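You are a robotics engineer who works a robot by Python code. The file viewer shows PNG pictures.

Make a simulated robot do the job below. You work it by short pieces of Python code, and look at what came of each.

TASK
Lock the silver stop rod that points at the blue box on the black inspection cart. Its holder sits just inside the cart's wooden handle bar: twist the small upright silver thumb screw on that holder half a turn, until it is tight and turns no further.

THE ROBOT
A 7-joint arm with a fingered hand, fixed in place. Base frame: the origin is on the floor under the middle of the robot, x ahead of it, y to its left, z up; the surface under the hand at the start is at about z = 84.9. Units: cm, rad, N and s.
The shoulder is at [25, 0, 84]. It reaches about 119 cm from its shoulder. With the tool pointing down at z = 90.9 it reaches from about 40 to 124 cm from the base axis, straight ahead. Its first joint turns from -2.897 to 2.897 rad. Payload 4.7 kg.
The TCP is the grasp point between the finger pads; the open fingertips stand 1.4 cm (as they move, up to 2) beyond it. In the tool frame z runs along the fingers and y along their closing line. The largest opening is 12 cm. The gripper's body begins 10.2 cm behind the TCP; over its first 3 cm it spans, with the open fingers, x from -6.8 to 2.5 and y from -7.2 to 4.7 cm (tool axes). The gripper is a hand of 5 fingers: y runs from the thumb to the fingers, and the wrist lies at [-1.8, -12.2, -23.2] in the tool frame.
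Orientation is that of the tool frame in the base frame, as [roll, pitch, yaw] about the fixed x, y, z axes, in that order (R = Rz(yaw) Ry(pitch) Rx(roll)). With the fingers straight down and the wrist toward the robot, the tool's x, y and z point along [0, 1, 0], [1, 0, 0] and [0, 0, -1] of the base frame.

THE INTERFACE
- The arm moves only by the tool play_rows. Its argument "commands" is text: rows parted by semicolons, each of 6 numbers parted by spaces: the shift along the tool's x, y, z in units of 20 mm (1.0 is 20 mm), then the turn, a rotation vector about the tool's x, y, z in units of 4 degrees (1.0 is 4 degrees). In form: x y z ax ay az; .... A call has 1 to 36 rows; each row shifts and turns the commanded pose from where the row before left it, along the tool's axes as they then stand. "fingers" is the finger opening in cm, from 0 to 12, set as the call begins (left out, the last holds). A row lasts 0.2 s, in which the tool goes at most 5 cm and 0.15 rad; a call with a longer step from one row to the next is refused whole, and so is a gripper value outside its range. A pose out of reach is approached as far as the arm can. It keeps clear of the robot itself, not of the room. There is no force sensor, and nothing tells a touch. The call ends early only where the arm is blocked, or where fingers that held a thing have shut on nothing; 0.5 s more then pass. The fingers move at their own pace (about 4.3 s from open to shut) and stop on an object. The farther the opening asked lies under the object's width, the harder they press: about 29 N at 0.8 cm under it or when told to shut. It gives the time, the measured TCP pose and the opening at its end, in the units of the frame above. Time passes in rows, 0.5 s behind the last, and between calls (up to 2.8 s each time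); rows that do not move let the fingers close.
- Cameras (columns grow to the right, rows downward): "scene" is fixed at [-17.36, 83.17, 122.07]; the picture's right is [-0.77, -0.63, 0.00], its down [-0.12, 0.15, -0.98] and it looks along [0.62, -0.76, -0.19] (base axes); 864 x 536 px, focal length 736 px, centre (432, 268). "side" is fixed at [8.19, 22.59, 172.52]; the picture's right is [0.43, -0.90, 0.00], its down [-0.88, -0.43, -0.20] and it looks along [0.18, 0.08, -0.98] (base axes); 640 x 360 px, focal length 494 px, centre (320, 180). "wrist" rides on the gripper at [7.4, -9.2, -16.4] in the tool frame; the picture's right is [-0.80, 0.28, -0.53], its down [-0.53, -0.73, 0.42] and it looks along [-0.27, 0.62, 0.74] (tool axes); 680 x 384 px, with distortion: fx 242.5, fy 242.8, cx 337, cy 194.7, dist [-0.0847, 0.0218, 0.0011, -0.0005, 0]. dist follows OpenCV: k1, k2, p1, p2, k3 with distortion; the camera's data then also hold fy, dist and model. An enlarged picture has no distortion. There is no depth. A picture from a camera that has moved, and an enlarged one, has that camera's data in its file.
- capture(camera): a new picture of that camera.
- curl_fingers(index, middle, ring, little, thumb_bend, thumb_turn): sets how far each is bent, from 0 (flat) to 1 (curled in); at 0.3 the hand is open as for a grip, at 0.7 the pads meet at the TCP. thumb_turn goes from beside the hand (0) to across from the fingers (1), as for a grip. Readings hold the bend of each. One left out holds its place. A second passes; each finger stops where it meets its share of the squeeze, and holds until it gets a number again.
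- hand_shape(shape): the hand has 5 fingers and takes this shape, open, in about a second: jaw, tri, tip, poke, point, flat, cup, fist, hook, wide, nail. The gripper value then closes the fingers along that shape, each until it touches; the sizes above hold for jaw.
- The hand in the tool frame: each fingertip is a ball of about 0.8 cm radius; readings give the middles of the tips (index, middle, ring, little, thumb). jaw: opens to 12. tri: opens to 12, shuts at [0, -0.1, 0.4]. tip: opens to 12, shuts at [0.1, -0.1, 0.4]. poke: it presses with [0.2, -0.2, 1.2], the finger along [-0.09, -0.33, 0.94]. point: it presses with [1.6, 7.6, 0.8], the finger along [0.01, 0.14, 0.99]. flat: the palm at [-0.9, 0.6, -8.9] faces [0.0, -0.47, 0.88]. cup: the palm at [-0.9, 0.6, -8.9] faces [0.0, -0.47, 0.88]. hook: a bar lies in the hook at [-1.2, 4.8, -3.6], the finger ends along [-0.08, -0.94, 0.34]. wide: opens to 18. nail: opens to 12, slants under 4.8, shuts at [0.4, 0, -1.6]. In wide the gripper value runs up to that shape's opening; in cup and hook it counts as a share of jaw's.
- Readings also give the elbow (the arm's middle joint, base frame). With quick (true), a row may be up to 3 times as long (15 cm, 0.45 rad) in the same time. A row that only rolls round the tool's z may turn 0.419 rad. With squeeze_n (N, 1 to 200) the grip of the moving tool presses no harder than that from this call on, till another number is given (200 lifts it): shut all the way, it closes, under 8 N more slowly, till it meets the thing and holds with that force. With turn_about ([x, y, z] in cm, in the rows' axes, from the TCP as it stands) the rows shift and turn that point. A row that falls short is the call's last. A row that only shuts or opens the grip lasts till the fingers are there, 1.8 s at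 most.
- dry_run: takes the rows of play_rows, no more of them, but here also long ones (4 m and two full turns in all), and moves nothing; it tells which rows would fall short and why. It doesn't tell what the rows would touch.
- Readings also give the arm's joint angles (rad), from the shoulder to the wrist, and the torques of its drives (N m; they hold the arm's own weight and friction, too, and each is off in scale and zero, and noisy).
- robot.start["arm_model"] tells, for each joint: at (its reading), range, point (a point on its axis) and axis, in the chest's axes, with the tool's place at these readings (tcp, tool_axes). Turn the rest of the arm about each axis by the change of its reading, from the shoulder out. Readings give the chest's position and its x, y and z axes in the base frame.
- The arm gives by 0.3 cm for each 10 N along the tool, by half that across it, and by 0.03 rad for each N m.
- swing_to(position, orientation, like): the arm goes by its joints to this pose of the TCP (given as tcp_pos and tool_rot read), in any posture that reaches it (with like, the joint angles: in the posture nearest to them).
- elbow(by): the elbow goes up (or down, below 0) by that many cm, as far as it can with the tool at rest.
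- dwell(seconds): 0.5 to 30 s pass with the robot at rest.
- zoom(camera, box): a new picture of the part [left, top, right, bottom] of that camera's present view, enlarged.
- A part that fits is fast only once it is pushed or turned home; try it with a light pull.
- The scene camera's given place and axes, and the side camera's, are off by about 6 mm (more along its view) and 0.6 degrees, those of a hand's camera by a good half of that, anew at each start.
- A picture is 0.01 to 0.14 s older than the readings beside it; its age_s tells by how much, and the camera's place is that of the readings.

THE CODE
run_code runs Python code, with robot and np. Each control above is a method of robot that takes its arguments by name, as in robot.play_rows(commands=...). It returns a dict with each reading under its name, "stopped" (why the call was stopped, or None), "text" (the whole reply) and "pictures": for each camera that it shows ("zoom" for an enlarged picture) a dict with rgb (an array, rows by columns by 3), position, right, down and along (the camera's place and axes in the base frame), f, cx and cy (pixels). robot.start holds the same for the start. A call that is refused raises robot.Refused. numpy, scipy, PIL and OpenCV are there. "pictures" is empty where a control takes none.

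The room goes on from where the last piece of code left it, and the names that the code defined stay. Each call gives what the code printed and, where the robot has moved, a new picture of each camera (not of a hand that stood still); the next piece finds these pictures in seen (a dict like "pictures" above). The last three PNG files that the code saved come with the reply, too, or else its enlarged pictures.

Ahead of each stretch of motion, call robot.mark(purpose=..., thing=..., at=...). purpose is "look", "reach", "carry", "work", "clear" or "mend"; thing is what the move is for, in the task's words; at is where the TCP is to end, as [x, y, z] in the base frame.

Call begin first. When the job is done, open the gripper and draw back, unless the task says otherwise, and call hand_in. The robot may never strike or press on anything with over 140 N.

Request:
begin()

```text
The code runs in /workdir/runs/start0.
time_s: 0.0
tcp_pos: [36.85, 42.74, 113.27]
tool_rot: [-3.14, 0.0, 1.571]
finger_gap: 11.96
shape: jaw
bend: [0.3, 0.3, 0.3, 0.3, 0.3, 0.97]
fingertips: [[0.7, 6.84, 0.32], [-1.34, 6.75, 0.52], [-3.29, 6.99, 0.0], [-5.14, 6.67, -2.17], [0.09, -6.93, 0.26]]
joint angles: [-1.58, -0.192, 0.115, 1.653, -0.646, 1.571, 1.581]
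joint torques: [-0.49, -12.59, -16.52, -13.32, -1.58, -0.14, 0.0]
elbow: [24.96, -2.13, 132.56]
chest position: [25.09, -0.03, 83.97]
chest axes: [[1.0, 0.0, -0.0001], [0.0, 1.0, -0.0001], [0.0001, 0.0001, 1.0]]
at 0 s; pictures: scene, wrist, side
```

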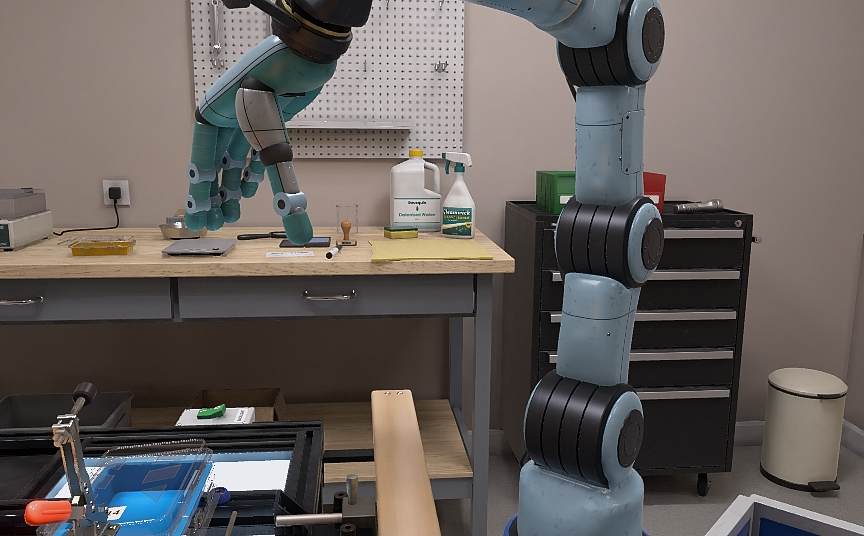

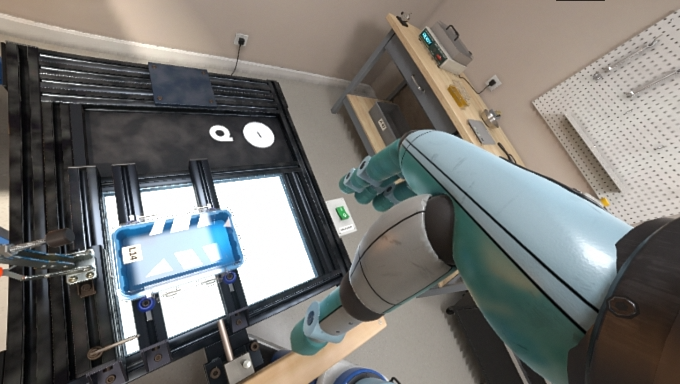

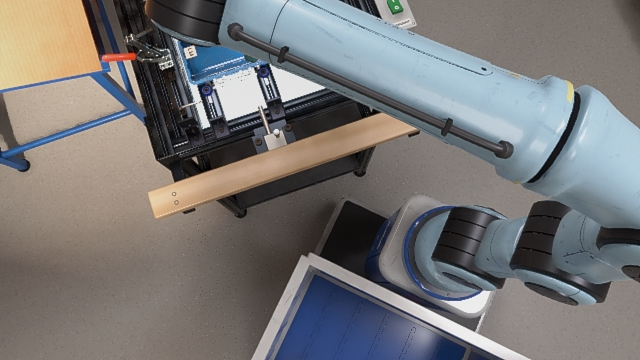

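```python
from PIL import Image
print(robot.start.keys())
print(robot.start['arm_model'])
for k,v in robot.start['pictures'].items():
    print(k,{a:b for a,b in v.items() if a!='rgb'})
z1=robot.zoom(camera='scene',box=[280,446,424,536])
z2=robot.zoom(camera='side',box=[225,100,331,160])
z3=robot.zoom(camera='wrist',box=[180,310,310,384])
for i,z in enumerate([z1,z2,z3]):
    p=z['pictures']['zoom']; print({a:b for a,b in p.items() if a!='rgb'},p['rgb'].shape)
    Image.fromarray(p['rgb']).save(f'z{i}.png')
```

```text
dict_keys(['stopped', 'text', 'time_s', 'tcp_pos', 'tool_rot', 'finger_gap', 'shape', 'bend', 'fingertips', 'joint angles', 'joint torques', 'elbow', 'chest position', 'chest axes', 'pictures', 'arm_model'])
{'at': [-1.57882, -0.19181, 0.11554, 1.653, -0.64577, 1.57097, 1.58074], 'range': [[-2.86234, 2.86234], [-1.46608, 2.05949], [-0.45379, 1.65806], [0.03491, 2.56563], [-2.86234, 2.86234], [-2.00713, 2.00713], [-3.00197, 3.00197]], 'point': [[-0.01, -0.01, -15.99], [-0.01, -0.01, 0.01], [0.03, -4.66, 23.94], [0.01, -2.28, 48.57], [-0.1, 11.58, 52.75], [-0.34, 40.98, 52.58], [3.87, 40.98, 46.99]], 'axis': [[0.0001, 0.0001, -1.0], [-1.0, -0.008, -0.0001], [-1.0, -0.008, -0.0001], [-1.0, -0.008, -0.0001], [-0.008, 1.0, -0.0057], [-0.7986, -0.0099, -0.6018], [0.6018, 0.0001, -0.7986]], 'slides': [False, False, False, False, False, False, False], 'tcp': [11.91, 42.77, 29.35], 'tool_axes': [[-0.0001, 1.0, 0.0001], [1.0, 0.0001, 0.0], [0.0, 0.0001, -1.0]]}
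scene {'position': array([-17.36,  83.17, 122.07]), 'right': array([-0.7743, -0.6328,  0.    ]), 'down': array([-0.1221,  0.1494, -0.9812]), 'along': array([ 0.6209, -0.7598, -0.193 ]), 'f': 736.3, 'cx': 432.0, 'cy': 268.0, 'age_s': 0.09}
wrist {'position': array([ 27.73,  50.07, 129.84]), 'right': array([ 0.2803, -0.8041,  0.5242]), 'down': array([-0.7326, -0.5321, -0.4244]), 'along': array([ 0.6202, -0.2651, -0.7382]), 'f': 242.5, 'cx': 337.0, 'cy': 194.7, 'fy': 242.8, 'dist': array([-0.0847,  0.0218,  0.0011, -0.0005,  0.    ]), 'model': 'radial', 'age_s': 0.052}
side {'position': array([  8.19,  22.59, 172.52]), 'right': array([ 0.4334, -0.9012,  0.    ]), 'down': array([-0.8838, -0.4251, -0.1953]), 'along': array([ 0.176 ,  0.0847, -0.9807]), 'f': 494.5, 'cx': 320.0, 'cy': 180.0, 'age_s': 0.039}
{'position': array([-17.36,  83.17, 122.07]), 'right': array([-0.7743, -0.6328,  0.    ]), 'down': array([-0.1221,  0.1494, -0.9812]), 'along': array([ 0.6209, -0.7598, -0.193 ]), 'f': 4385.2, 'cx': 908.4, 'cy': -1060.1, 'age_s': 0.09} (536, 864, 3)
{'position': array([  8.19,  22.59, 172.52]), 'right': array([ 0.4334, -0.9012,  0.    ]), 'down': array([-0.8838, -0.4251, -0.1953]), 'along': array([ 0.176 ,  0.0847, -0.9807]), 'f': 2967.3, 'cx': 572.0, 'cy': 480.0, 'age_s': 0.039} (360, 640, 3)
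{'position': array([ 27.73,  50.07, 129.84]), 'right': array([ 0.2803, -0.8041,  0.5242]), 'down': array([-0.7326, -0.5321, -0.4244]), 'along': array([ 0.6202, -0.2651, -0.7382]), 'f': 1097.2, 'cx': 782.4, 'cy': -530.7, 'age_s': 0.052} (385, 680, 3)
at 0 s; pictures: z0.png, z1.png, z2.png
```

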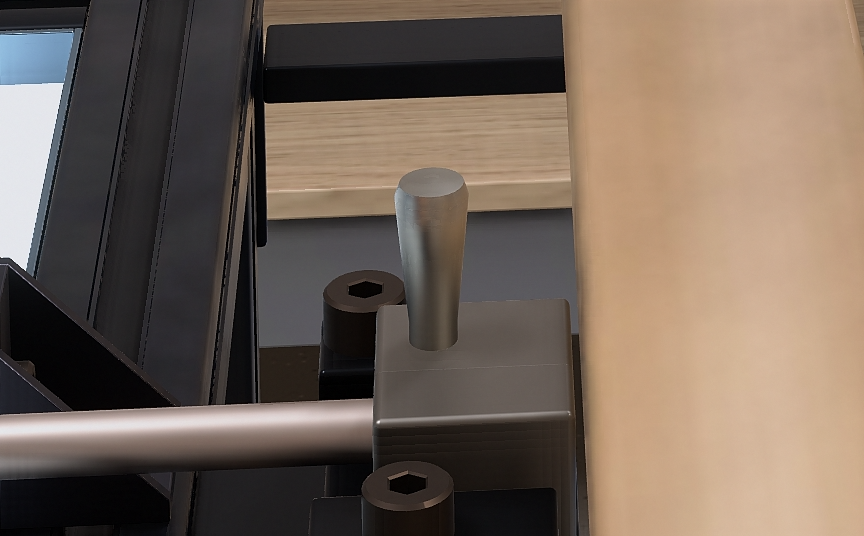

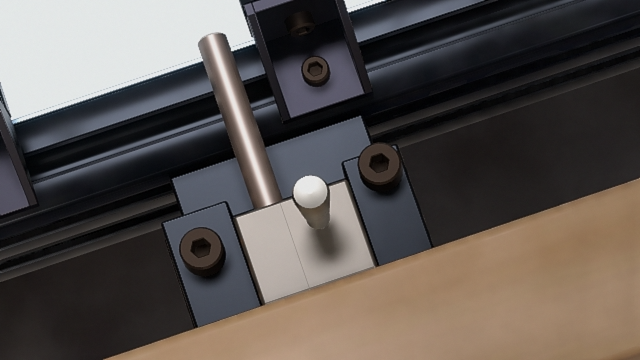

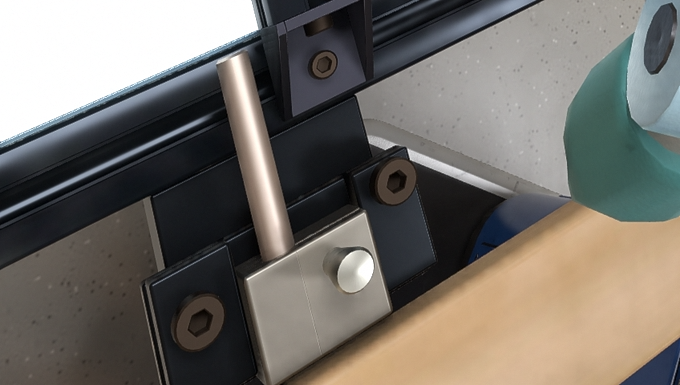

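```python
Z=[z['pictures']['zoom'] for z in (z1,z2,z3)]
def ray(p,u,v):
    if 'dist' in p:
        import cv2
        K=np.array([[p['f'],0,p['cx']],[0,p['fy'],p['cy']],[0,0,1]])
        x,y=cv2.undistortPoints(np.array([[[u,v]]],float),K,np.array(p['dist'])).ravel()
    else:
        x,y=(u-p['cx'])/p['f'],(v-p['cy'])/p['f']
    d=np.array(p['along'])+x*np.array(p['right'])+y*np.array(p['down'])
    return np.array(p['position'],float),d/np.linalg.norm(d)
def tri(rays):
    A=np.zeros((3,3));b=np.zeros(3)
    for o,d in rays:
        M=np.eye(3)-np.outer(d,d);A+=M;b+=M@o
    X=np.linalg.solve(A,b)
    return X,[round(float(np.linalg.norm(np.cross(X-o,d))),2) for o,d in rays]
def proj(p,X):
    d=np.array(X,float)-p['position']
    z=d@p['along'];return np.array([p['cx']+p['f']*(d@p['right'])/z,p['cy']+p['f']*(d@p['down'])/z])
def onz(p,u,v,z):
    o,d=ray(p,u,v);return o+d*(z-o[2])/d[2]
np.set_printoptions(precision=2,suppress=True)
pts={'top':[(431,182),(310,190),(356,271)],'foot':[(433,342),(318,219),(339,263)],
'boltR':[(365,287),(380,161),(397,181)],'boltL':[(407,483),(200,248),(199,323)],
'c_far_in':[(378,307),(345,180),(364,209)],'c_near_in':[(375,421),(235,216),(244,277)]}
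for k,v in pts.items():
    R=[ray(p,*q) for p,q in zip(Z,v)]
    print(k,tri(R),tri(R[:2])[0],tri([R[0],R[2]])[0],tri(R[1:])[0])
a=robot.zoom(camera='scene',box=[180,356,470,536])
b=robot.zoom(camera='side',box=[130,50,430,230])
c=robot.zoom(camera='wrist',box=[120,230,400,384])
for i,z in enumerate([a,b,c]):
    Image.fromarray(z['pictures']['zoom']['rgb']).save(f'z{i}.png')
Zb=[z['pictures']['zoom'] for z in (a,b,c)]
```

```text
top (array([27.13, 39.86, 90.93]), [0.27, 0.2, 0.42]) [27.22 40.07 90.78] [27.17 39.67 90.74] [26.97 39.79 92.08]
foot (array([27.11, 39.81, 88.29]), [0.33, 0.2, 0.49]) [27.2  40.06 88.13] [27.19 39.59 88.07] [26.92 39.7  89.58]
boltR (array([29.51, 39.03, 88.04]), [0.27, 0.18, 0.42]) [29.61 39.23 87.88] [29.55 38.85 87.85] [29.29 38.96 89.23]
boltL (array([24.83, 42.65, 88.03]), [0.28, 0.16, 0.41]) [24.93 42.85 87.89] [24.85 42.51 87.88] [24.7  42.5  89.16]
c_far_in (array([28.52, 39.68, 88.28]), [0.27, 0.15, 0.39]) [28.6  39.87 88.15] [28.58 39.52 88.12] [28.33 39.59 89.33]
c_near_in (array([26.09, 42.1 , 88.3 ]), [0.26, 0.15, 0.38]) [26.19 42.29 88.17] [26.11 41.96 88.16] [25.95 41.98 89.39]
at 0 s; pictures: z0.png, z1.png, z2.png
```

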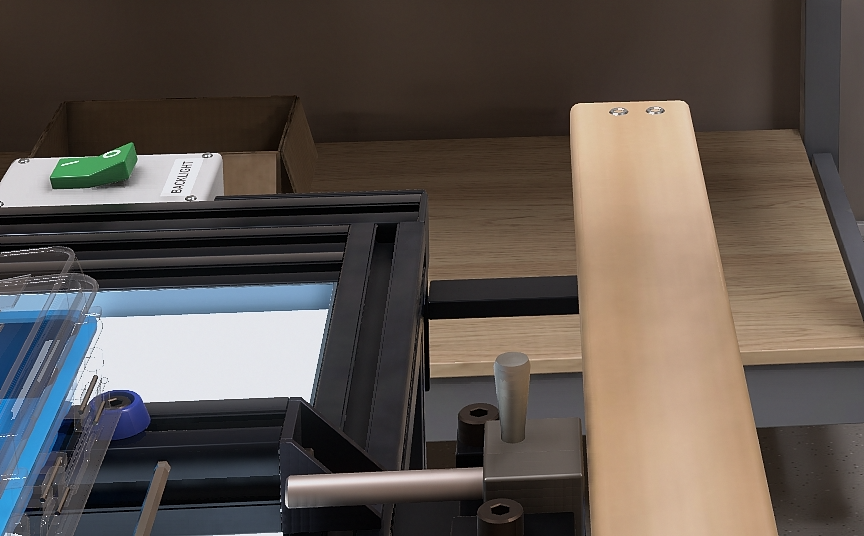

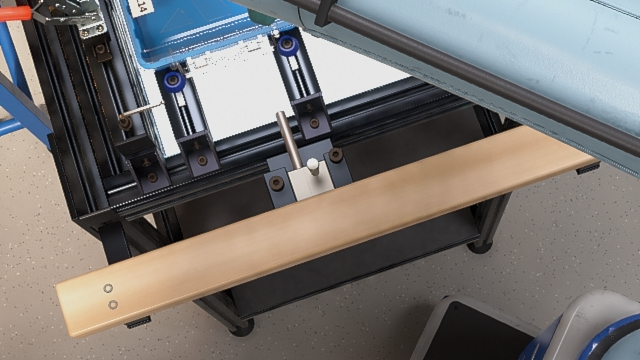

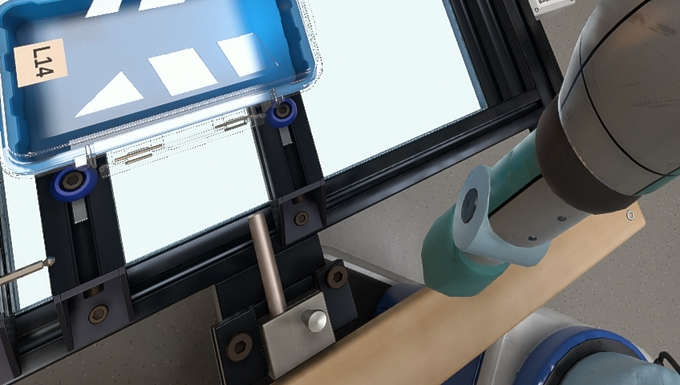

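```python
def plane(p,q1,q2):
    o,d1=ray(p,*q1);_,d2=ray(p,*q2);n=np.cross(d1,d2);return o,n/np.linalg.norm(n)
def hit(r,pl):
    o,d=r;p,n=pl;return o+d*((p-o)@n)/(d@n)
pl=plane(Zb[0],(570,110),(591,535))
for q in [(55,285),(275,209),(520,126)]: print('inner side',hit(ray(Zb[1],*q),pl))
for q in [(272,384),(425,287)]: print('inner wrist',hit(ray(Zb[2],*q),pl))
print('screw',tri([ray(Zb[0],655,110),ray(Zb[2],630,215)]))
for z in [86,87,88,89,90,91,92,93]:
    print(z,'scene',onz(Zb[0],570,110,z),onz(Zb[0],591,535,z),'side',onz(Zb[1],55,285,z),onz(Zb[1],520,126,z), 'outer',onz(Zb[0],688,104,z),onz(Zb[1],598,158,z),onz(Zb[2],646,217,z))
S=np.array([27.15,39.8,90.8])
for p,w in zip(Z,[73,35,40]): print(w/p['f']*((S-p['position'])@p['along']))
print('foot dia',49/Z[0]['f']*((S-[0,0,2.6]-Z[0]['position'])@Z[0]['along']))
print('rod tip',tri([ray(Zb[0],287,491),ray(Zb[1],281,114),ray(Zb[2],257,217)]))
print('bracket top',tri([ray(Zb[0],289,399),ray(Zb[1],322,93),ray(Zb[2],324,181)]))
```

```text
inner side [ 8.4  55.82 88.16]
inner side [22.58 41.61 88.78]
inner side [38.67 25.47 89.02]
inner wrist [23.93 40.36 90.89]
inner wrist [30.42 33.83 90.71]
screw (array([40.94, 17.71, 89.03]), [0.33, 0.33])
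86 scene [49.26 14.7  86.  ] [24.17 39.9  86.  ] side [ 8.41 56.67 86.  ] [39.77 25.58 86.  ] outer [45.59 10.7  86.  ] [40.07 17.92 86.  ] [42.27 13.08 86.  ]
87 scene [47.42 16.6  87.  ] [23.02 41.1  87.  ] side [ 8.41 56.28 87.  ] [39.41 25.54 87.  ] outer [43.84 12.71 87.  ] [39.7  17.97 87.  ] [41.94 13.92 87.  ]
88 scene [45.57 18.5  88.  ] [21.87 42.3  88.  ] side [ 8.4  55.89 88.  ] [39.04 25.51 88.  ] outer [42.1  14.72 88.  ] [39.33 18.03 88.  ] [41.61 14.77 88.  ]
89 scene [43.72 20.4  89.  ] [20.72 43.5  89.  ] side [ 8.4  55.49 89.  ] [38.68 25.47 89.  ] outer [40.35 16.73 89.  ] [38.96 18.08 89.  ] [41.28 15.61 89.  ]
90 scene [41.87 22.3  90.  ] [19.57 44.7  90.  ] side [ 8.4 55.1 90. ] [38.31 25.44 90.  ] outer [38.61 18.74 90.  ] [38.59 18.13 90.  ] [40.94 16.45 90.  ]
91 scene [40.03 24.19 91.  ] [18.41 45.9  91.  ] side [ 8.4  54.71 91.  ] [37.95 25.41 91.  ] outer [36.86 20.75 91.  ] [38.22 18.19 91.  ] [40.61 17.3  91.  ]
92 scene [38.18 26.09 92.  ] [17.26 47.09 92.  ] side [ 8.39 54.31 92.  ] [37.58 25.37 92.  ] outer [35.11 22.76 92.  ] [37.86 18.24 92.  ] [40.28 18.14 92.  ]
93 scene [36.33 27.99 93.  ] [16.11 48.29 93.  ] side [ 8.39 53.92 93.  ] [37.22 25.34 93.  ] outer [33.37 24.77 93.  ] [37.49 18.3  93.  ] [39.95 18.98 93.  ]
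1.1090815321992156
1.001857171502713
1.1367914327378783
foot dia 0.7500590748426526
rod tip (array([30.87, 45.33, 87.56]), [0.42, 0.1, 0.5])
bracket top (array([34.02, 42.69, 88.39]), [0.39, 0.1, 0.47])
at 0 s; pictures: none, as the robot has not moved
```

```python
from scipy.spatial.transform import Rotation as Rot
from scipy.optimize import least_squares
M=robot.start['arm_model'];C0=np.array(robot.start['chest position'])
def fk(q,all=False):
    R=np.eye(3);t=np.zeros(3);P=[];A=[]
    for i in range(7):
        a=np.array(M['axis'][i]);a=a/np.linalg.norm(a);p=np.array(M['point'][i])
        P.append(R@p+t+C0);A.append(R@a)
        Ri=Rot.from_rotvec(a*(q[i]-M['at'][i])).as_matrix()
        t=R@(p-Ri@p)+t;R=R@Ri
    X=R@np.array(M['tcp'])+t+C0;RR=R@np.array(M['tool_axes']).T
    return (X,RR,np.array(P),np.array(A)) if all else (X,RR)
def Rpsi(d):
    a=np.radians(d);y=np.array([np.cos(a),np.sin(a),0]);z=np.array([0,0,-1.]);return np.c_[np.cross(y,z),y,z]
lo,hi=np.array(M['range']).T
def ik(X,R,q0):
    def f(q):
        x,r=fk(q);return np.r_[x-X,30*Rot.from_matrix(r@R.T).as_rotvec(),0.05*(q-q0)]
    s=least_squares(f,np.clip(q0,lo+1e-3,hi-1e-3),bounds=(lo,hi));return s.x,np.linalg.norm(s.fun[:6])
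for sgn in (1,-1):
    q=np.array(M['at'])
    for d in range(0,241,20):
        q,e=ik(np.array([27.1,39.8,90.7]),Rpsi(sgn*d),q);print(sgn*d,q,round(e,2))
def pose(r): return np.array(r['tcp_pos'],float),Rot.from_euler('xyz',r['tool_rot']).as_matrix()
def row(X0,R0,X1,R1):
    return np.r_[R0.T@(X1-X0)/2,np.degrees(Rot.from_matrix(R0.T@R1).as_rotvec())/4]
def fmt(rows): return '; '.join(' '.join(f'{v:.4f}' for v in r) for r in rows)
X0,R0=pose(robot.start)
G=np.array([27.1,39.8,90.7])
for st in (0,60,110,135,170):
    rows=[row(X0,R0,G+[0,0,6],Rpsi(st)),[0,0,3,0,0,0]]+[[0,0,0,0,0,2.5]]*24
    try: print(st,robot.dry_run(commands=fmt(rows))['text'])
    except Exception as e: print(st,'ref',e)
```

```text
0 [-1.83 -0.28  0.36  2.   -0.64  1.31  2.08] 0.0
20 [-1.83 -0.37  0.36  2.09 -0.73  1.12  1.83] 0.0
40 [-1.77 -0.45  0.34  2.17 -0.75  0.89  1.51] 0.0
60 [-1.66 -0.49  0.3   2.24 -0.63  0.63  1.04] 0.0
80 [-1.51 -0.49  0.27  2.27 -0.16  0.45  0.23] 0.0
100 [-1.36 -0.55  0.41  2.17  0.45  0.54 -0.7 ] 0.0
120 [-1.26 -0.52  0.48  2.08  0.7   0.77 -1.27] 0.0
140 [-1.21 -0.44  0.5   1.99  0.74  0.99 -1.62] 0.0
160 [-1.21 -0.35  0.5   1.9   0.7   1.2  -1.89] 0.0
180 [-1.24 -0.26  0.5   1.81  0.62  1.37 -2.12] 0.0
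200 [-1.3  -0.18  0.49  1.74  0.51  1.52 -2.33] 0.0
220 [-1.36 -0.12  0.48  1.68  0.38  1.63 -2.55] 0.0
240 [-1.44 -0.08  0.47  1.64  0.24  1.72 -2.78] 0.0
0 [-1.83 -0.28  0.36  2.   -0.64  1.31  2.08] 0.0
-20 [-1.8  -0.19  0.35  1.91 -0.53  1.47  2.32] 0.0
-40 [-1.75 -0.11  0.34  1.84 -0.39  1.59  2.55] 0.0
-60 [-1.68 -0.05  0.33  1.78 -0.24  1.68  2.78] 0.0
-80 [-1.61 -0.39  1.06  1.21 -0.09  1.9   3.  ] 0.0
-100 [-1.44  0.25 -0.17  2.01  0.08  1.69  3.  ] 6.19
-120 [-1.27  0.22 -0.17  2.09  0.25  1.63  3.  ] 11.68
-140 [-1.11  0.18 -0.17  2.23  0.46  1.51  3.  ] 16.4
-160 [-0.98  0.15 -0.17  2.42  0.73  1.33  3.  ] 19.86
-180 [-0.95  0.1  -0.09  2.57  1.09  1.12  3.  ] 21.75
-200 [-1.06 -0.05  0.16  2.57  1.56  0.9   3.  ] 22.52
-220 [-1.76 -0.22 -0.17  2.54  2.86 -0.38  2.81] 16.37
-240 [-1.67 -0.23 -0.17  2.54  2.86 -0.35  3.  ] 11.37
0 would fall short: row 11, 12, 13, 14, 15, 16, 17, 18, 19, 20, 21, 22, 23, 24, 25, 26 (row 11: joint 7 at its end (1 is at the shoulder); short by 0.0 cm and 0.175 rad; another posture of the arm reaches the last pose)
fingertips at the last pose, as now bent (base frame): [[23.2, 45.4, 90.3], [24.9, 46.4, 90.2], [26.6, 47.5, 90.7], [28.3, 48.2, 92.9], [30.7, 33.9, 90.5]]
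60 would fall short: row 17, 18, 19, 20, 21, 22, 23, 24, 25, 26 (row 17: joint 7 at its end (1 is at the shoulder); short by 0.0 cm and 0.175 rad; another posture of the arm reaches the last pose)
fingertips at the last pose, as now bent (base frame): [[20.4, 39.1, 90.3], [20.4, 41.1, 90.2], [20.3, 43.1, 90.7], [20.5, 44.9, 92.9], [34.1, 39.8, 90.5]]
110 would fall short: row 22, 23, 24, 25, 26 (row 22: joint 7 at its end (1 is at the shoulder); short by 0.0 cm and 0.175 rad; another posture of the arm reaches the last pose)
fingertips at the last pose, as now bent (base frame): [[23.4, 34.2, 90.3], [21.8, 35.5, 90.2], [20.2, 36.7, 90.7], [19.0, 38.0, 92.9], [31.6, 45.1, 90.5]]
135 would fall short: row 24, 25, 26 (row 24: joint 7 at its end (1 is at the shoulder); short by 0.0 cm and 0.087 rad; another posture of the arm reaches the last pose)
fingertips at the last pose, as now bent (base frame): [[26.1, 33.1, 90.3], [24.2, 33.6, 90.2], [22.2, 34.0, 90.7], [20.5, 34.7, 92.9], [29.0, 46.5, 90.5]]
170 every row is in reach
fingertips at the last pose, as now bent (base frame): [[30.2, 33.7, 90.4], [28.3, 33.0, 90.2], [26.5, 32.2, 90.7], [24.7, 31.8, 92.9], [24.8, 46.3, 90.4]]
at 0 s; pictures: scene, wrist, side
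```

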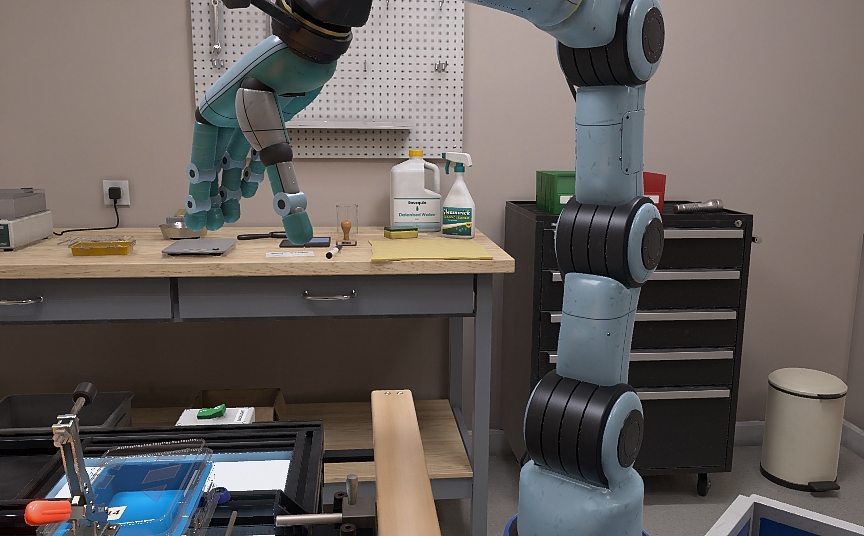

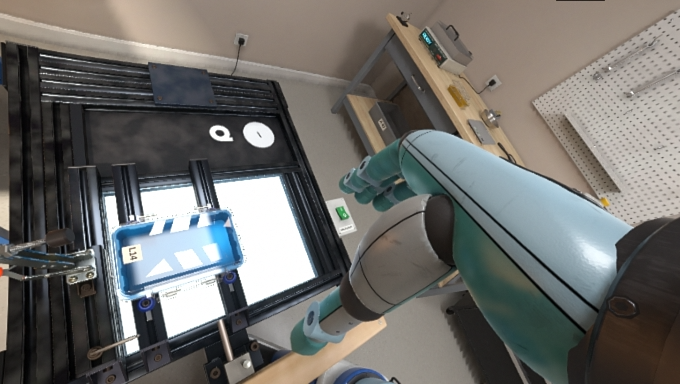

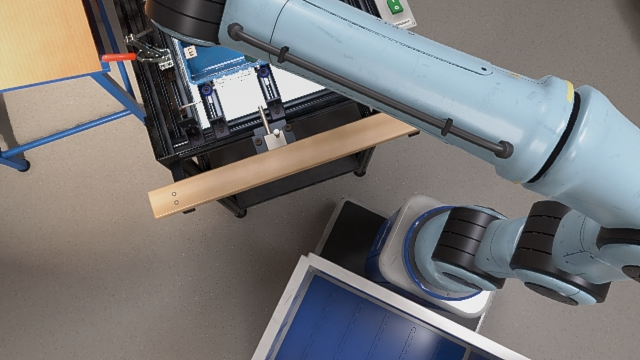

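```python
import cv2
P0=robot.start['pictures']
print('clamp top',tri([ray(P0['scene'],85,392),ray(P0['wrist'],60,237)]))
def zoomat(cam,X,w,P=None):
    p=(P or robot.capture(camera=cam)['pictures'])[cam]
    H,W=p['rgb'].shape[:2]
    if 'dist' in p:
        d=np.array(X)-p['position'];c=np.array([d@p['right'],d@p['down'],d@p['along']])
        K=np.array([[p['f'],0,p['cx']],[0,p['fy'],p['cy']],[0,0,1]])
        u,v=cv2.projectPoints(c[None],np.zeros(3),np.zeros(3),K,np.array(p['dist']))[0].ravel()
    else: u,v=proj(p,X)
    h=w*H/W
    l=int(np.clip(u-w/2,0,W-w));t=int(np.clip(v-h/2,0,H-h))
    return robot.zoom(camera=cam,box=[l,t,l+int(w),t+int(round(h))])['pictures']['zoom']
def crop(p,X,r=90,s=4,enh=False):
    u,v=proj(p,X);Mx=np.array([[s,0,s*(r-u)],[0,s,s*(r-v)]])
    im=cv2.warpAffine(p['rgb'].astype(np.float32),Mx,(2*r*s,2*r*s),flags=cv2.INTER_CUBIC)
    if enh:
        g=im.mean(2);g=128+8*(g-cv2.GaussianBlur(g,(0,0),4*s));im=np.dstack([g]*3)
    return np.clip(im,0,255).astype(np.uint8)
def avgzoom(cam,X,w,n=6):
    P=robot.capture(camera=cam)['pictures']
    L=[zoomat(cam,X,w,P) for _ in range(n)];p=dict(L[0]);p['rgb']=np.mean([l['rgb'] for l in L],0);return p
ref_scene=avgzoom('scene',S,140)
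print(ref_scene['f'])
Image.fromarray(np.hstack([crop(ref_scene,S-[0,0,1.1],110,3),crop(ref_scene,S-[0,0,1.1],110,3,True)])).save('z0.png')
ref_side=avgzoom('side',S,104)
Image.fromarray(np.hstack([crop(ref_side,S,55,6),crop(ref_side,S,55,6,True)])).save('z1.png')
ref_wr=avgzoom('wrist',S,100)
Image.fromarray(np.hstack([crop(ref_wr,S,55,6),crop(ref_wr,S,55,6,True)])).save('z2.png')
```

```text
clamp top (array([ 30.26,  61.35, 104.23]), [0.29, 0.29])
4536.4
at 0 s; pictures: z0.png, z1.png, z2.png
```

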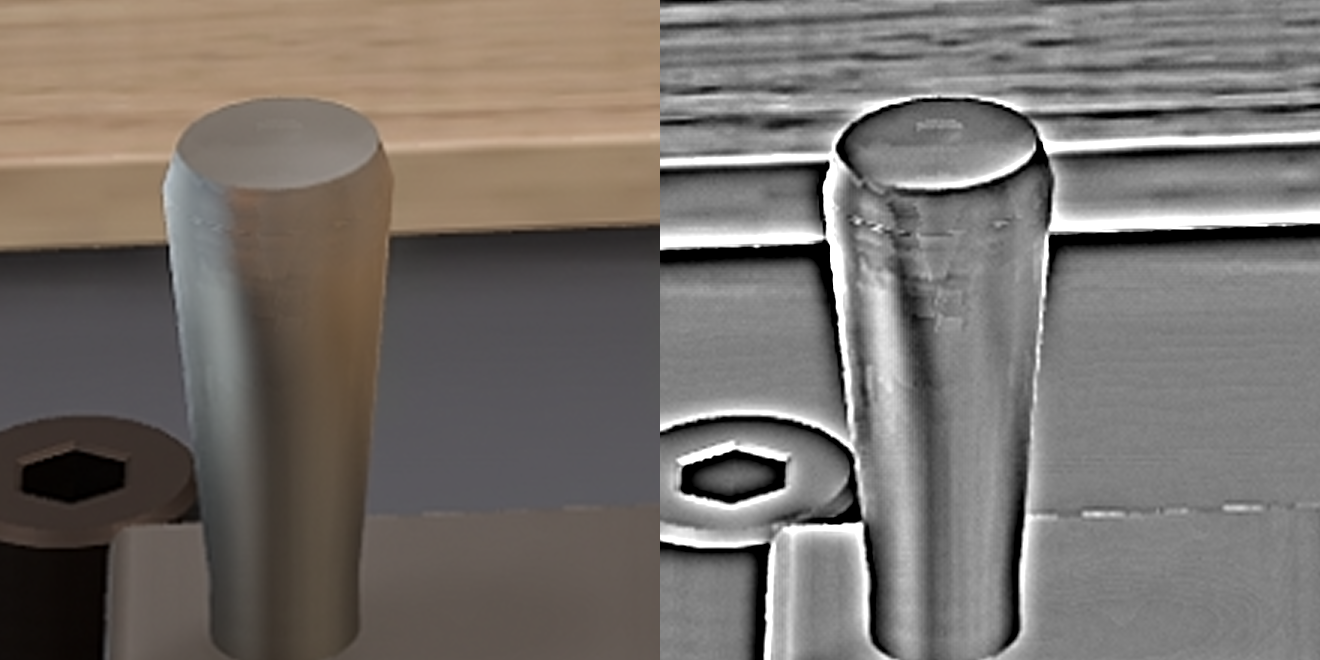

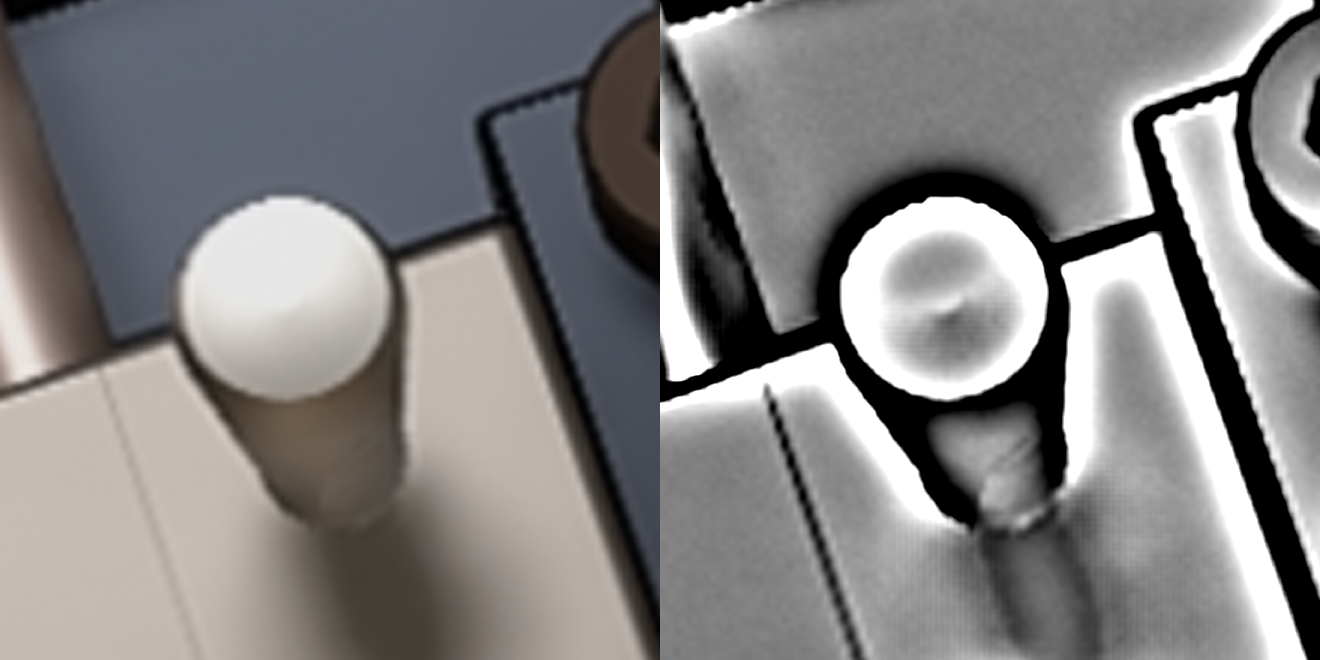

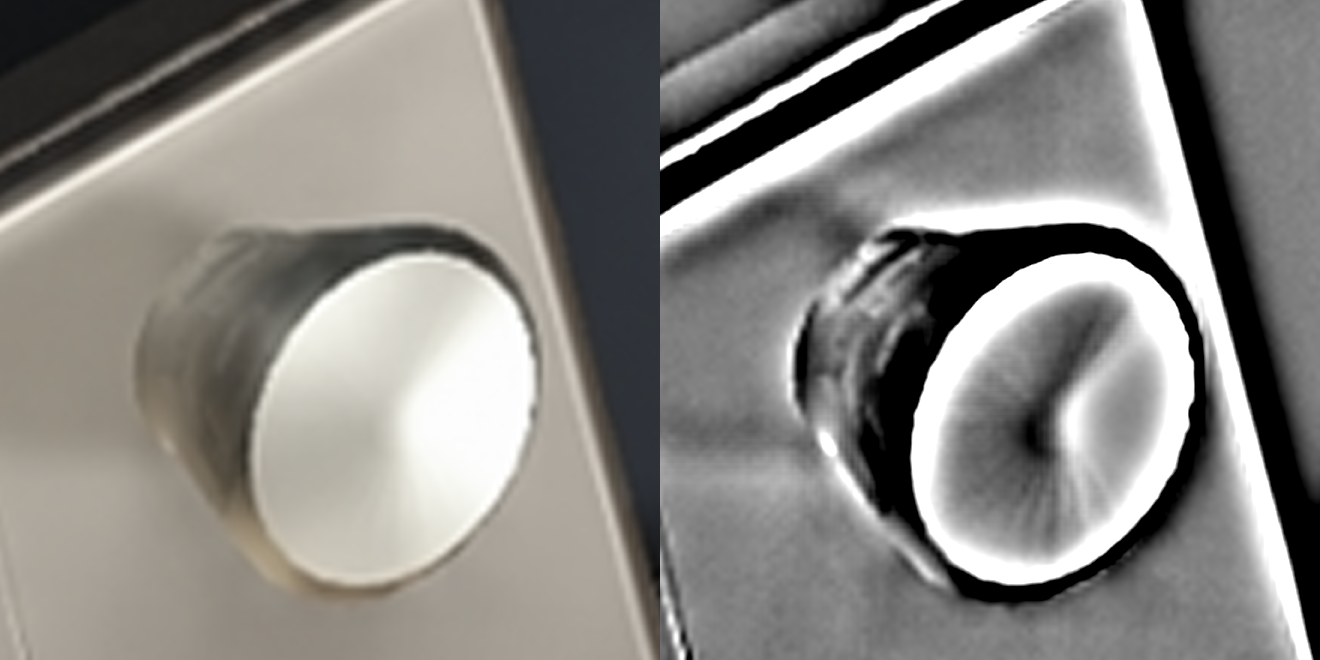

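```python
def show(r):
    for k in ['stopped','time_s','tcp_pos','tool_rot','finger_gap','bend','fingertips','joint angles','joint torques','elbow']: print(k,r.get(k))
def ease(n,k=3):
    w=np.ones(n)
    for i in range(k): w[i]=w[-1-i]=(i+1)/(k+1)
    return np.r_[0,np.cumsum(w)/w.sum()]
def path(Xa,pa,Xb,pb,n,k=3):
    s=ease(n,k);Ps=[(Xa+(Xb-Xa)*t,Rpsi(pa+(pb-pa)*t)) for t in s]
    return [row(*Ps[i],*Ps[i+1]) for i in range(n)]
H=np.array([27.1,39.7,94.0])
rows=path(X0,0,H,150,22)
print(robot.dry_run(commands=fmt(rows))['text'])
robot.mark(purpose='reach',thing='silver thumb screw',at=[27.1,39.7,90.7])
r=robot.hand_shape(shape='tip');show(r)
r=robot.play_rows(commands=fmt(rows),fingers=3.5);show(r)
cmdX,cmdP=H.copy(),150
r_h=r
zs=zoomat('scene',S+[0,0,2],200);zw=zoomat('wrist',S+[0,0,1.5],150);zd=zoomat('side',S,130)
for i,z in enumerate([zs,zw,zd]): Image.fromarray(z['rgb']).save(f'z{i}.png')
```

```text
every row is in reach
fingertips at the last pose, as now bent (base frame): [[20.9, 42.5, 93.7], [21.9, 44.3, 93.6], [22.8, 46.1, 94.1], [23.9, 47.5, 96.3], [33.1, 36.3, 93.8]]
stopped None
time_s 0.9
tcp_pos [36.84, 42.74, 113.28]
tool_rot [-3.14, 0.0, 1.571]
finger_gap 11.59
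bend [0.32, 0.9, 0.94, 0.93, 0.31, 0.97]
fingertips [[0.06, 6.43, 0.49], [-1.16, -0.43, -5.1], [-3.02, -0.84, -6.4], [-4.32, -1.09, -6.66], [0.05, -6.83, 0.18]]
joint angles [-1.58, -0.192, 0.115, 1.653, -0.646, 1.573, 1.581]
joint torques [-0.1, -12.4, -16.58, -13.23, -1.5, -0.21, -0.01]
elbow [24.96, -2.13, 132.56]
stopped None
time_s 5.8
tcp_pos [27.02, 39.72, 94.15]
tool_rot [3.14, 0.004, -2.095]
finger_gap 3.36
bend [0.58, 0.93, 0.95, 0.96, 0.58, 1.0]
fingertips [[-0.05, 2.6, 0.48], [-0.98, -0.39, -5.56], [-3.04, -0.74, -6.61], [-4.36, -1.03, -7.35], [0.0, -2.72, 0.36]]
joint angles [-1.203, -0.339, 0.353, 1.981, 0.712, 1.141, -1.723]
joint torques [-0.42, -10.32, -17.39, -13.21, 1.15, 0.19, -0.01]
elbow [23.86, -3.19, 131.21]
at 6 s; pictures: scene, wrist, side, z0.png, z1.png, z2.png
```

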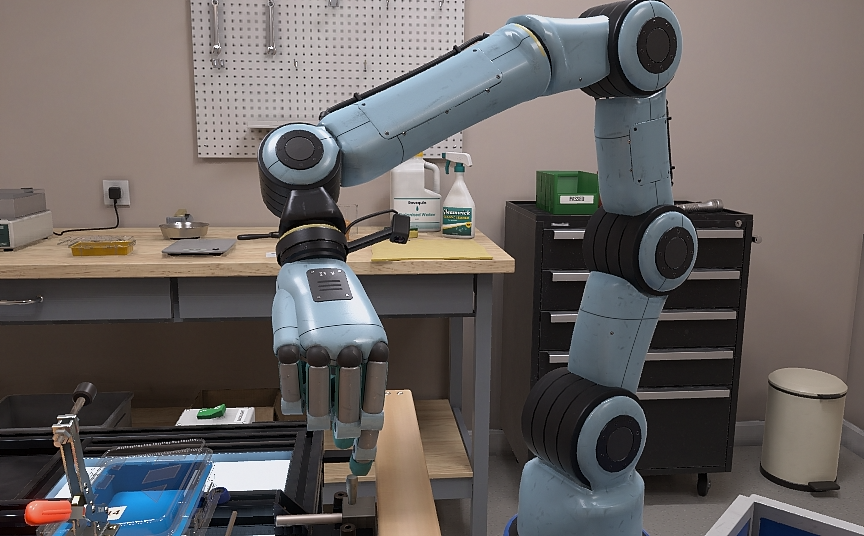

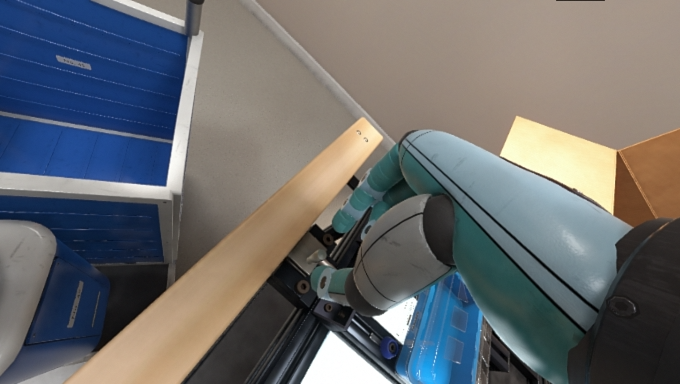

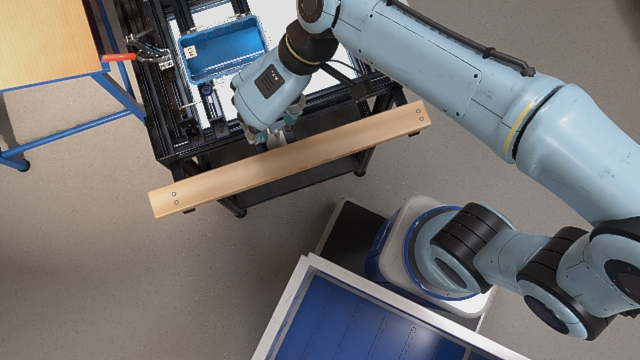

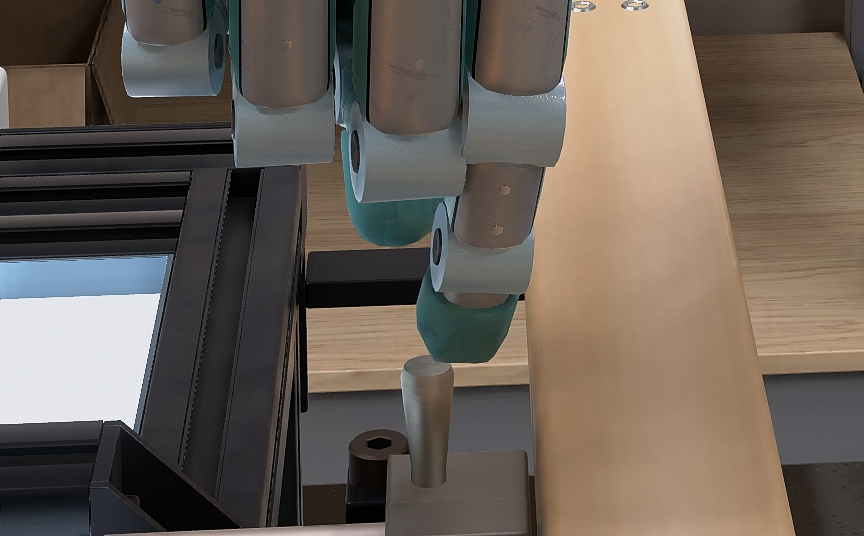

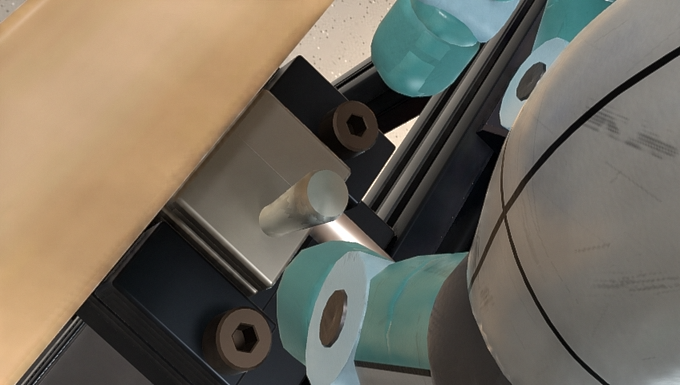

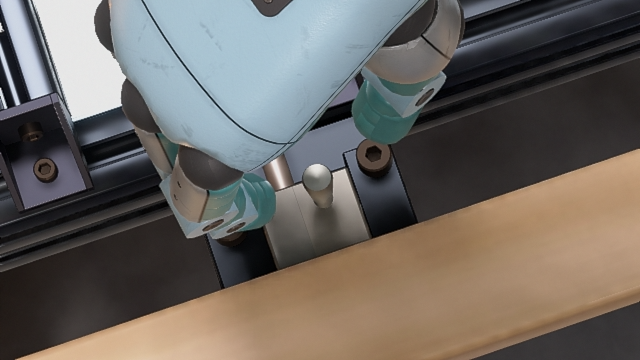

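```python
def tips(r):
    X,R=pose(r);return [X+R@np.array(r['fingertips'][i]) for i in (0,4)]
def overlay(p,r,X,rad,s):
    im=crop(p,X,rad,s).copy();c=proj(p,X)
    for T in tips(r):
        uv=(proj(p,T)-c+rad)*s;rr=0.8*p['f']/((T-p['position'])@p['along'])*s
        cv2.circle(im,tuple(int(a) for a in uv),int(rr),(255,0,0),1);cv2.circle(im,tuple(int(a) for a in uv),2,(255,0,0),-1)
        print(' tip',uv,rr)
    uv=(proj(p,S)-c+rad)*s;cv2.circle(im,tuple(int(a) for a in uv),3,(255,255,0),-1);print(' S',uv)
    return im
print(tips(r))
Xc=S+[0,0,2.2]
hs=zoomat('scene',Xc,150);hw=zoomat('wrist',Xc,190);hd=zoomat('side',Xc,106)
Image.fromarray(overlay(hs,r,Xc,220,2)).save('z0.png')
Image.fromarray(overlay(hw,r,Xc,180,3)).save('z1.png')
Image.fromarray(overlay(hd,r,Xc,150,3)).save('z2.png')
print(tri([ray(Z[2],356,271),ray(zw,328,193)]),tri([ray(Z[2],397,181),ray(zw,246,338)]),tri([ray(Z[2],199,323),ray(zw,356,126)]))
```

```text
[array([24.79, 41.07, 93.67]), array([29.37, 38.36, 93.79])]
 tip [540.15 500.81] 106.62282507398439
 tip [370.03 212.14] 99.03101838620812
 S [445.73 701.27]
 tip [664.52 242.51] 93.02249859249082
 tip [470.8  825.28] 110.25790361037183
 S [413.88 602.46]
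 tip [205.42 592.73] 87.04813281714121
 tip [689.95 281.28] 86.55326511073258
 S [469.92 518.37]
(array([27.04, 39.72, 91.83]), [0.04, 0.04]) (array([29.35, 38.92, 89.1 ]), [0.03, 0.03]) (array([24.79, 42.45, 88.93]), [0.07, 0.07])
at 6 s; pictures: z0.png, z1.png, z2.png
```

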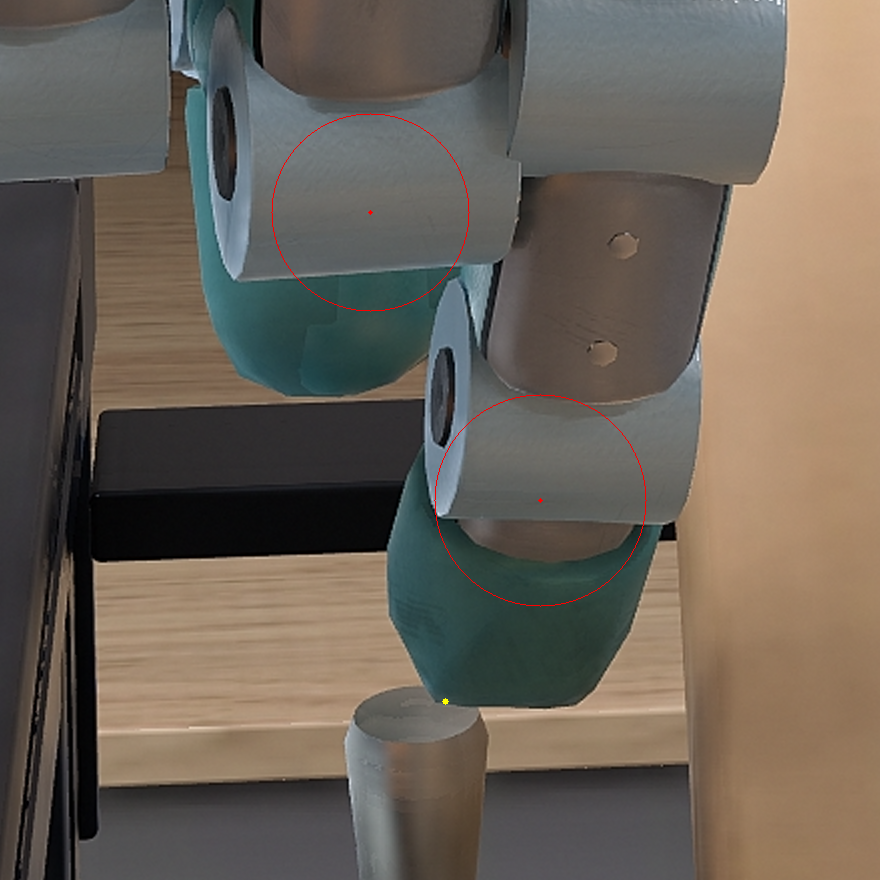

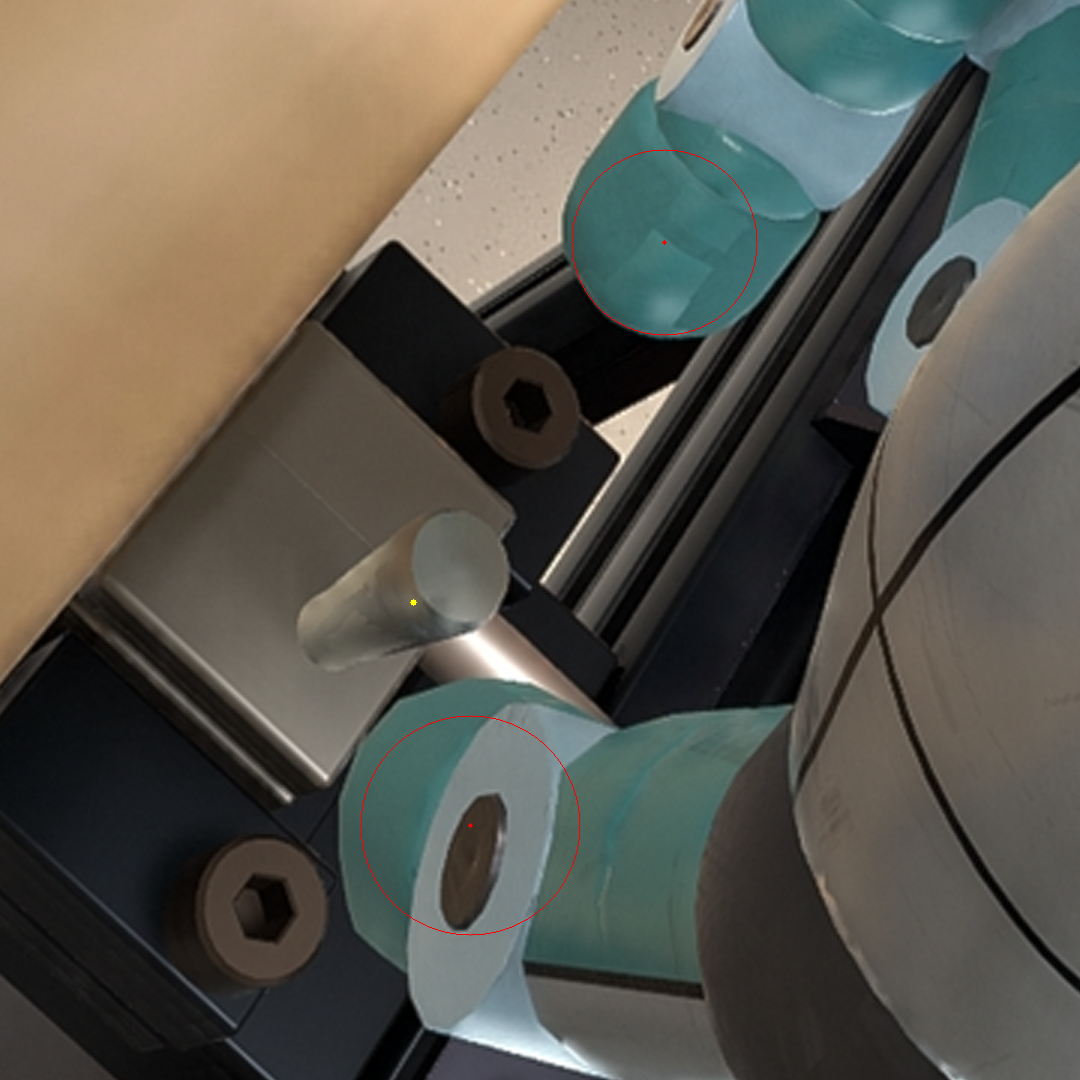

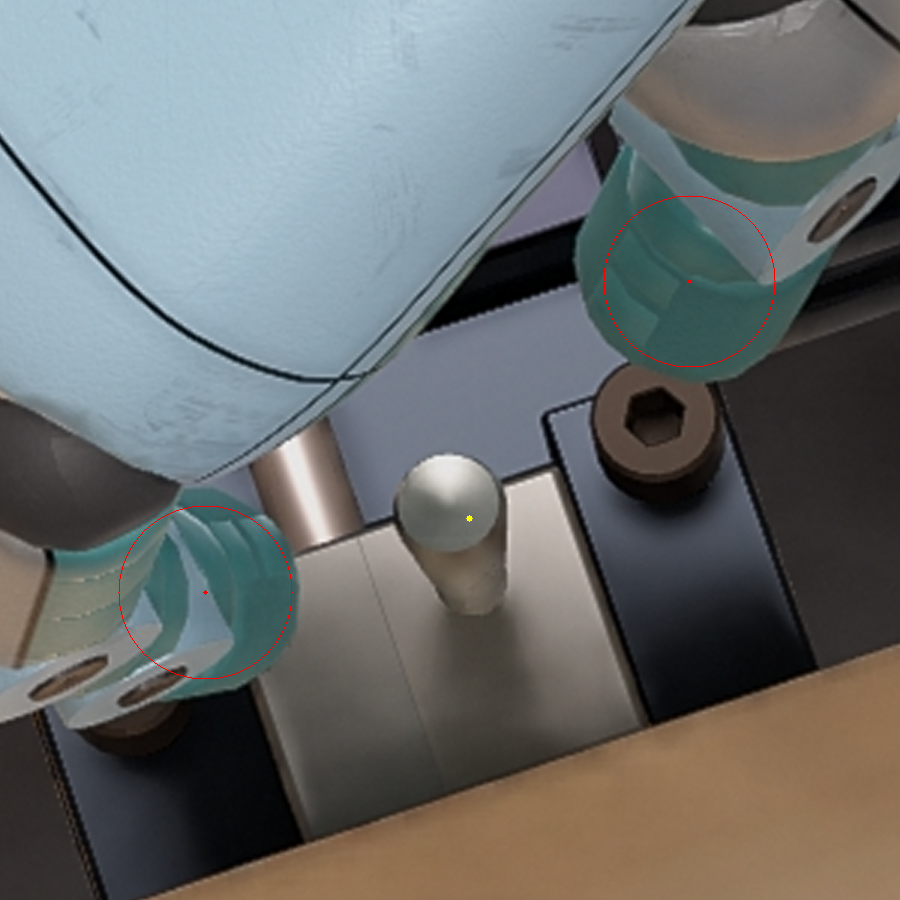

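```python
def uncrop(p,X,rad,s,u,v):
    c=proj(p,X);return c[0]+u/s-rad,c[1]+v/s-rad
Rs=[ray(hs,*uncrop(hs,Xc,220,2,415+38,714-82)),ray(hw,*uncrop(hw,Xc,180,3,460,567+6)),ray(hd,*uncrop(hd,Xc,150,3,449+3,503+1)),ray(Z[2],356,271)]
print(tri(Rs),tri(Rs[:3]),tri(Rs[:2]),tri(Rs[1:3]),tri([Rs[0],Rs[2]]))
```

```text
(array([27.03, 39.8 , 91.53]), [0.1, 0.08, 0.07, 0.17]) (array([27.03, 39.88, 91.47]), [0.05, 0.04, 0.01]) (array([27.02, 39.88, 91.46]), [0.04, 0.04]) (array([27.05, 39.89, 91.49]), [0.01, 0.01]) (array([27.02, 39.86, 91.46]), [0.03, 0.03])
at 6 s; pictures: none, as the robot has not moved
```

```python
S=np.array([27.03,39.86,91.5])
Xm,Rm=pose(r)
Gt=np.array([26.98,39.90,91.35])
robot.mark(purpose='reach',thing='silver thumb screw',at=Gt.tolist())
new=cmdX+(Gt-Xm)
r=robot.play_rows(commands=fmt(path(cmdX,cmdP,new,cmdP,5,2)),fingers=2.0);cmdX=new;show(r)
def look(r,ov=True):
    Xc=S-[0,0,0.4]
    P=robot.capture(camera='scene')['pictures']
    a=zoomat('scene',Xc,140);b=zoomat('wrist',Xc,130);c=zoomat('side',Xc,106)
    f=(lambda p,rad,s:overlay(p,r,Xc,rad,s)) if ov else (lambda p,rad,s:crop(p,Xc,rad,s))
    Image.fromarray(f(a,200,2)).save('z0.png');Image.fromarray(f(b,190,2)).save('z1.png');Image.fromarray(f(c,130,3)).save('z2.png')
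    return a,b,c
L0=look(r);r_g=r
```

```text
stopped None
time_s 7.3
tcp_pos [27.14, 39.93, 91.37]
tool_rot [3.14, 0.002, -2.096]
finger_gap 1.9
bend [0.62, 0.93, 0.95, 0.96, 0.63, 1.0]
fingertips [[-0.02, 1.92, 0.38], [-0.98, -0.39, -5.56], [-3.04, -0.74, -6.61], [-4.36, -1.03, -7.35], [-0.02, -1.99, 0.42]]
joint angles [-1.204, -0.332, 0.386, 2.004, 0.733, 1.093, -1.766]
joint torques [-0.5, -11.21, -17.69, -12.61, 1.1, 0.15, 0.07]
elbow [23.93, -2.29, 131.15]
 tip [448.59 530.82] 112.16389757806094
 tip [312.98 303.12] 106.25458931993256
 S [398.89 349.28]
 tip [451.14 199.93] 94.26842140992032
 tip [304.24 631.  ] 106.28068357406237
 S [405.86 366.77]
 tip [219.24 487.81] 84.22872500541878
 tip [563.01 267.17] 83.75846302629822
 S [386.38 377.78]
at 7 s; pictures: scene, wrist, side, z0.png, z1.png, z2.png
```

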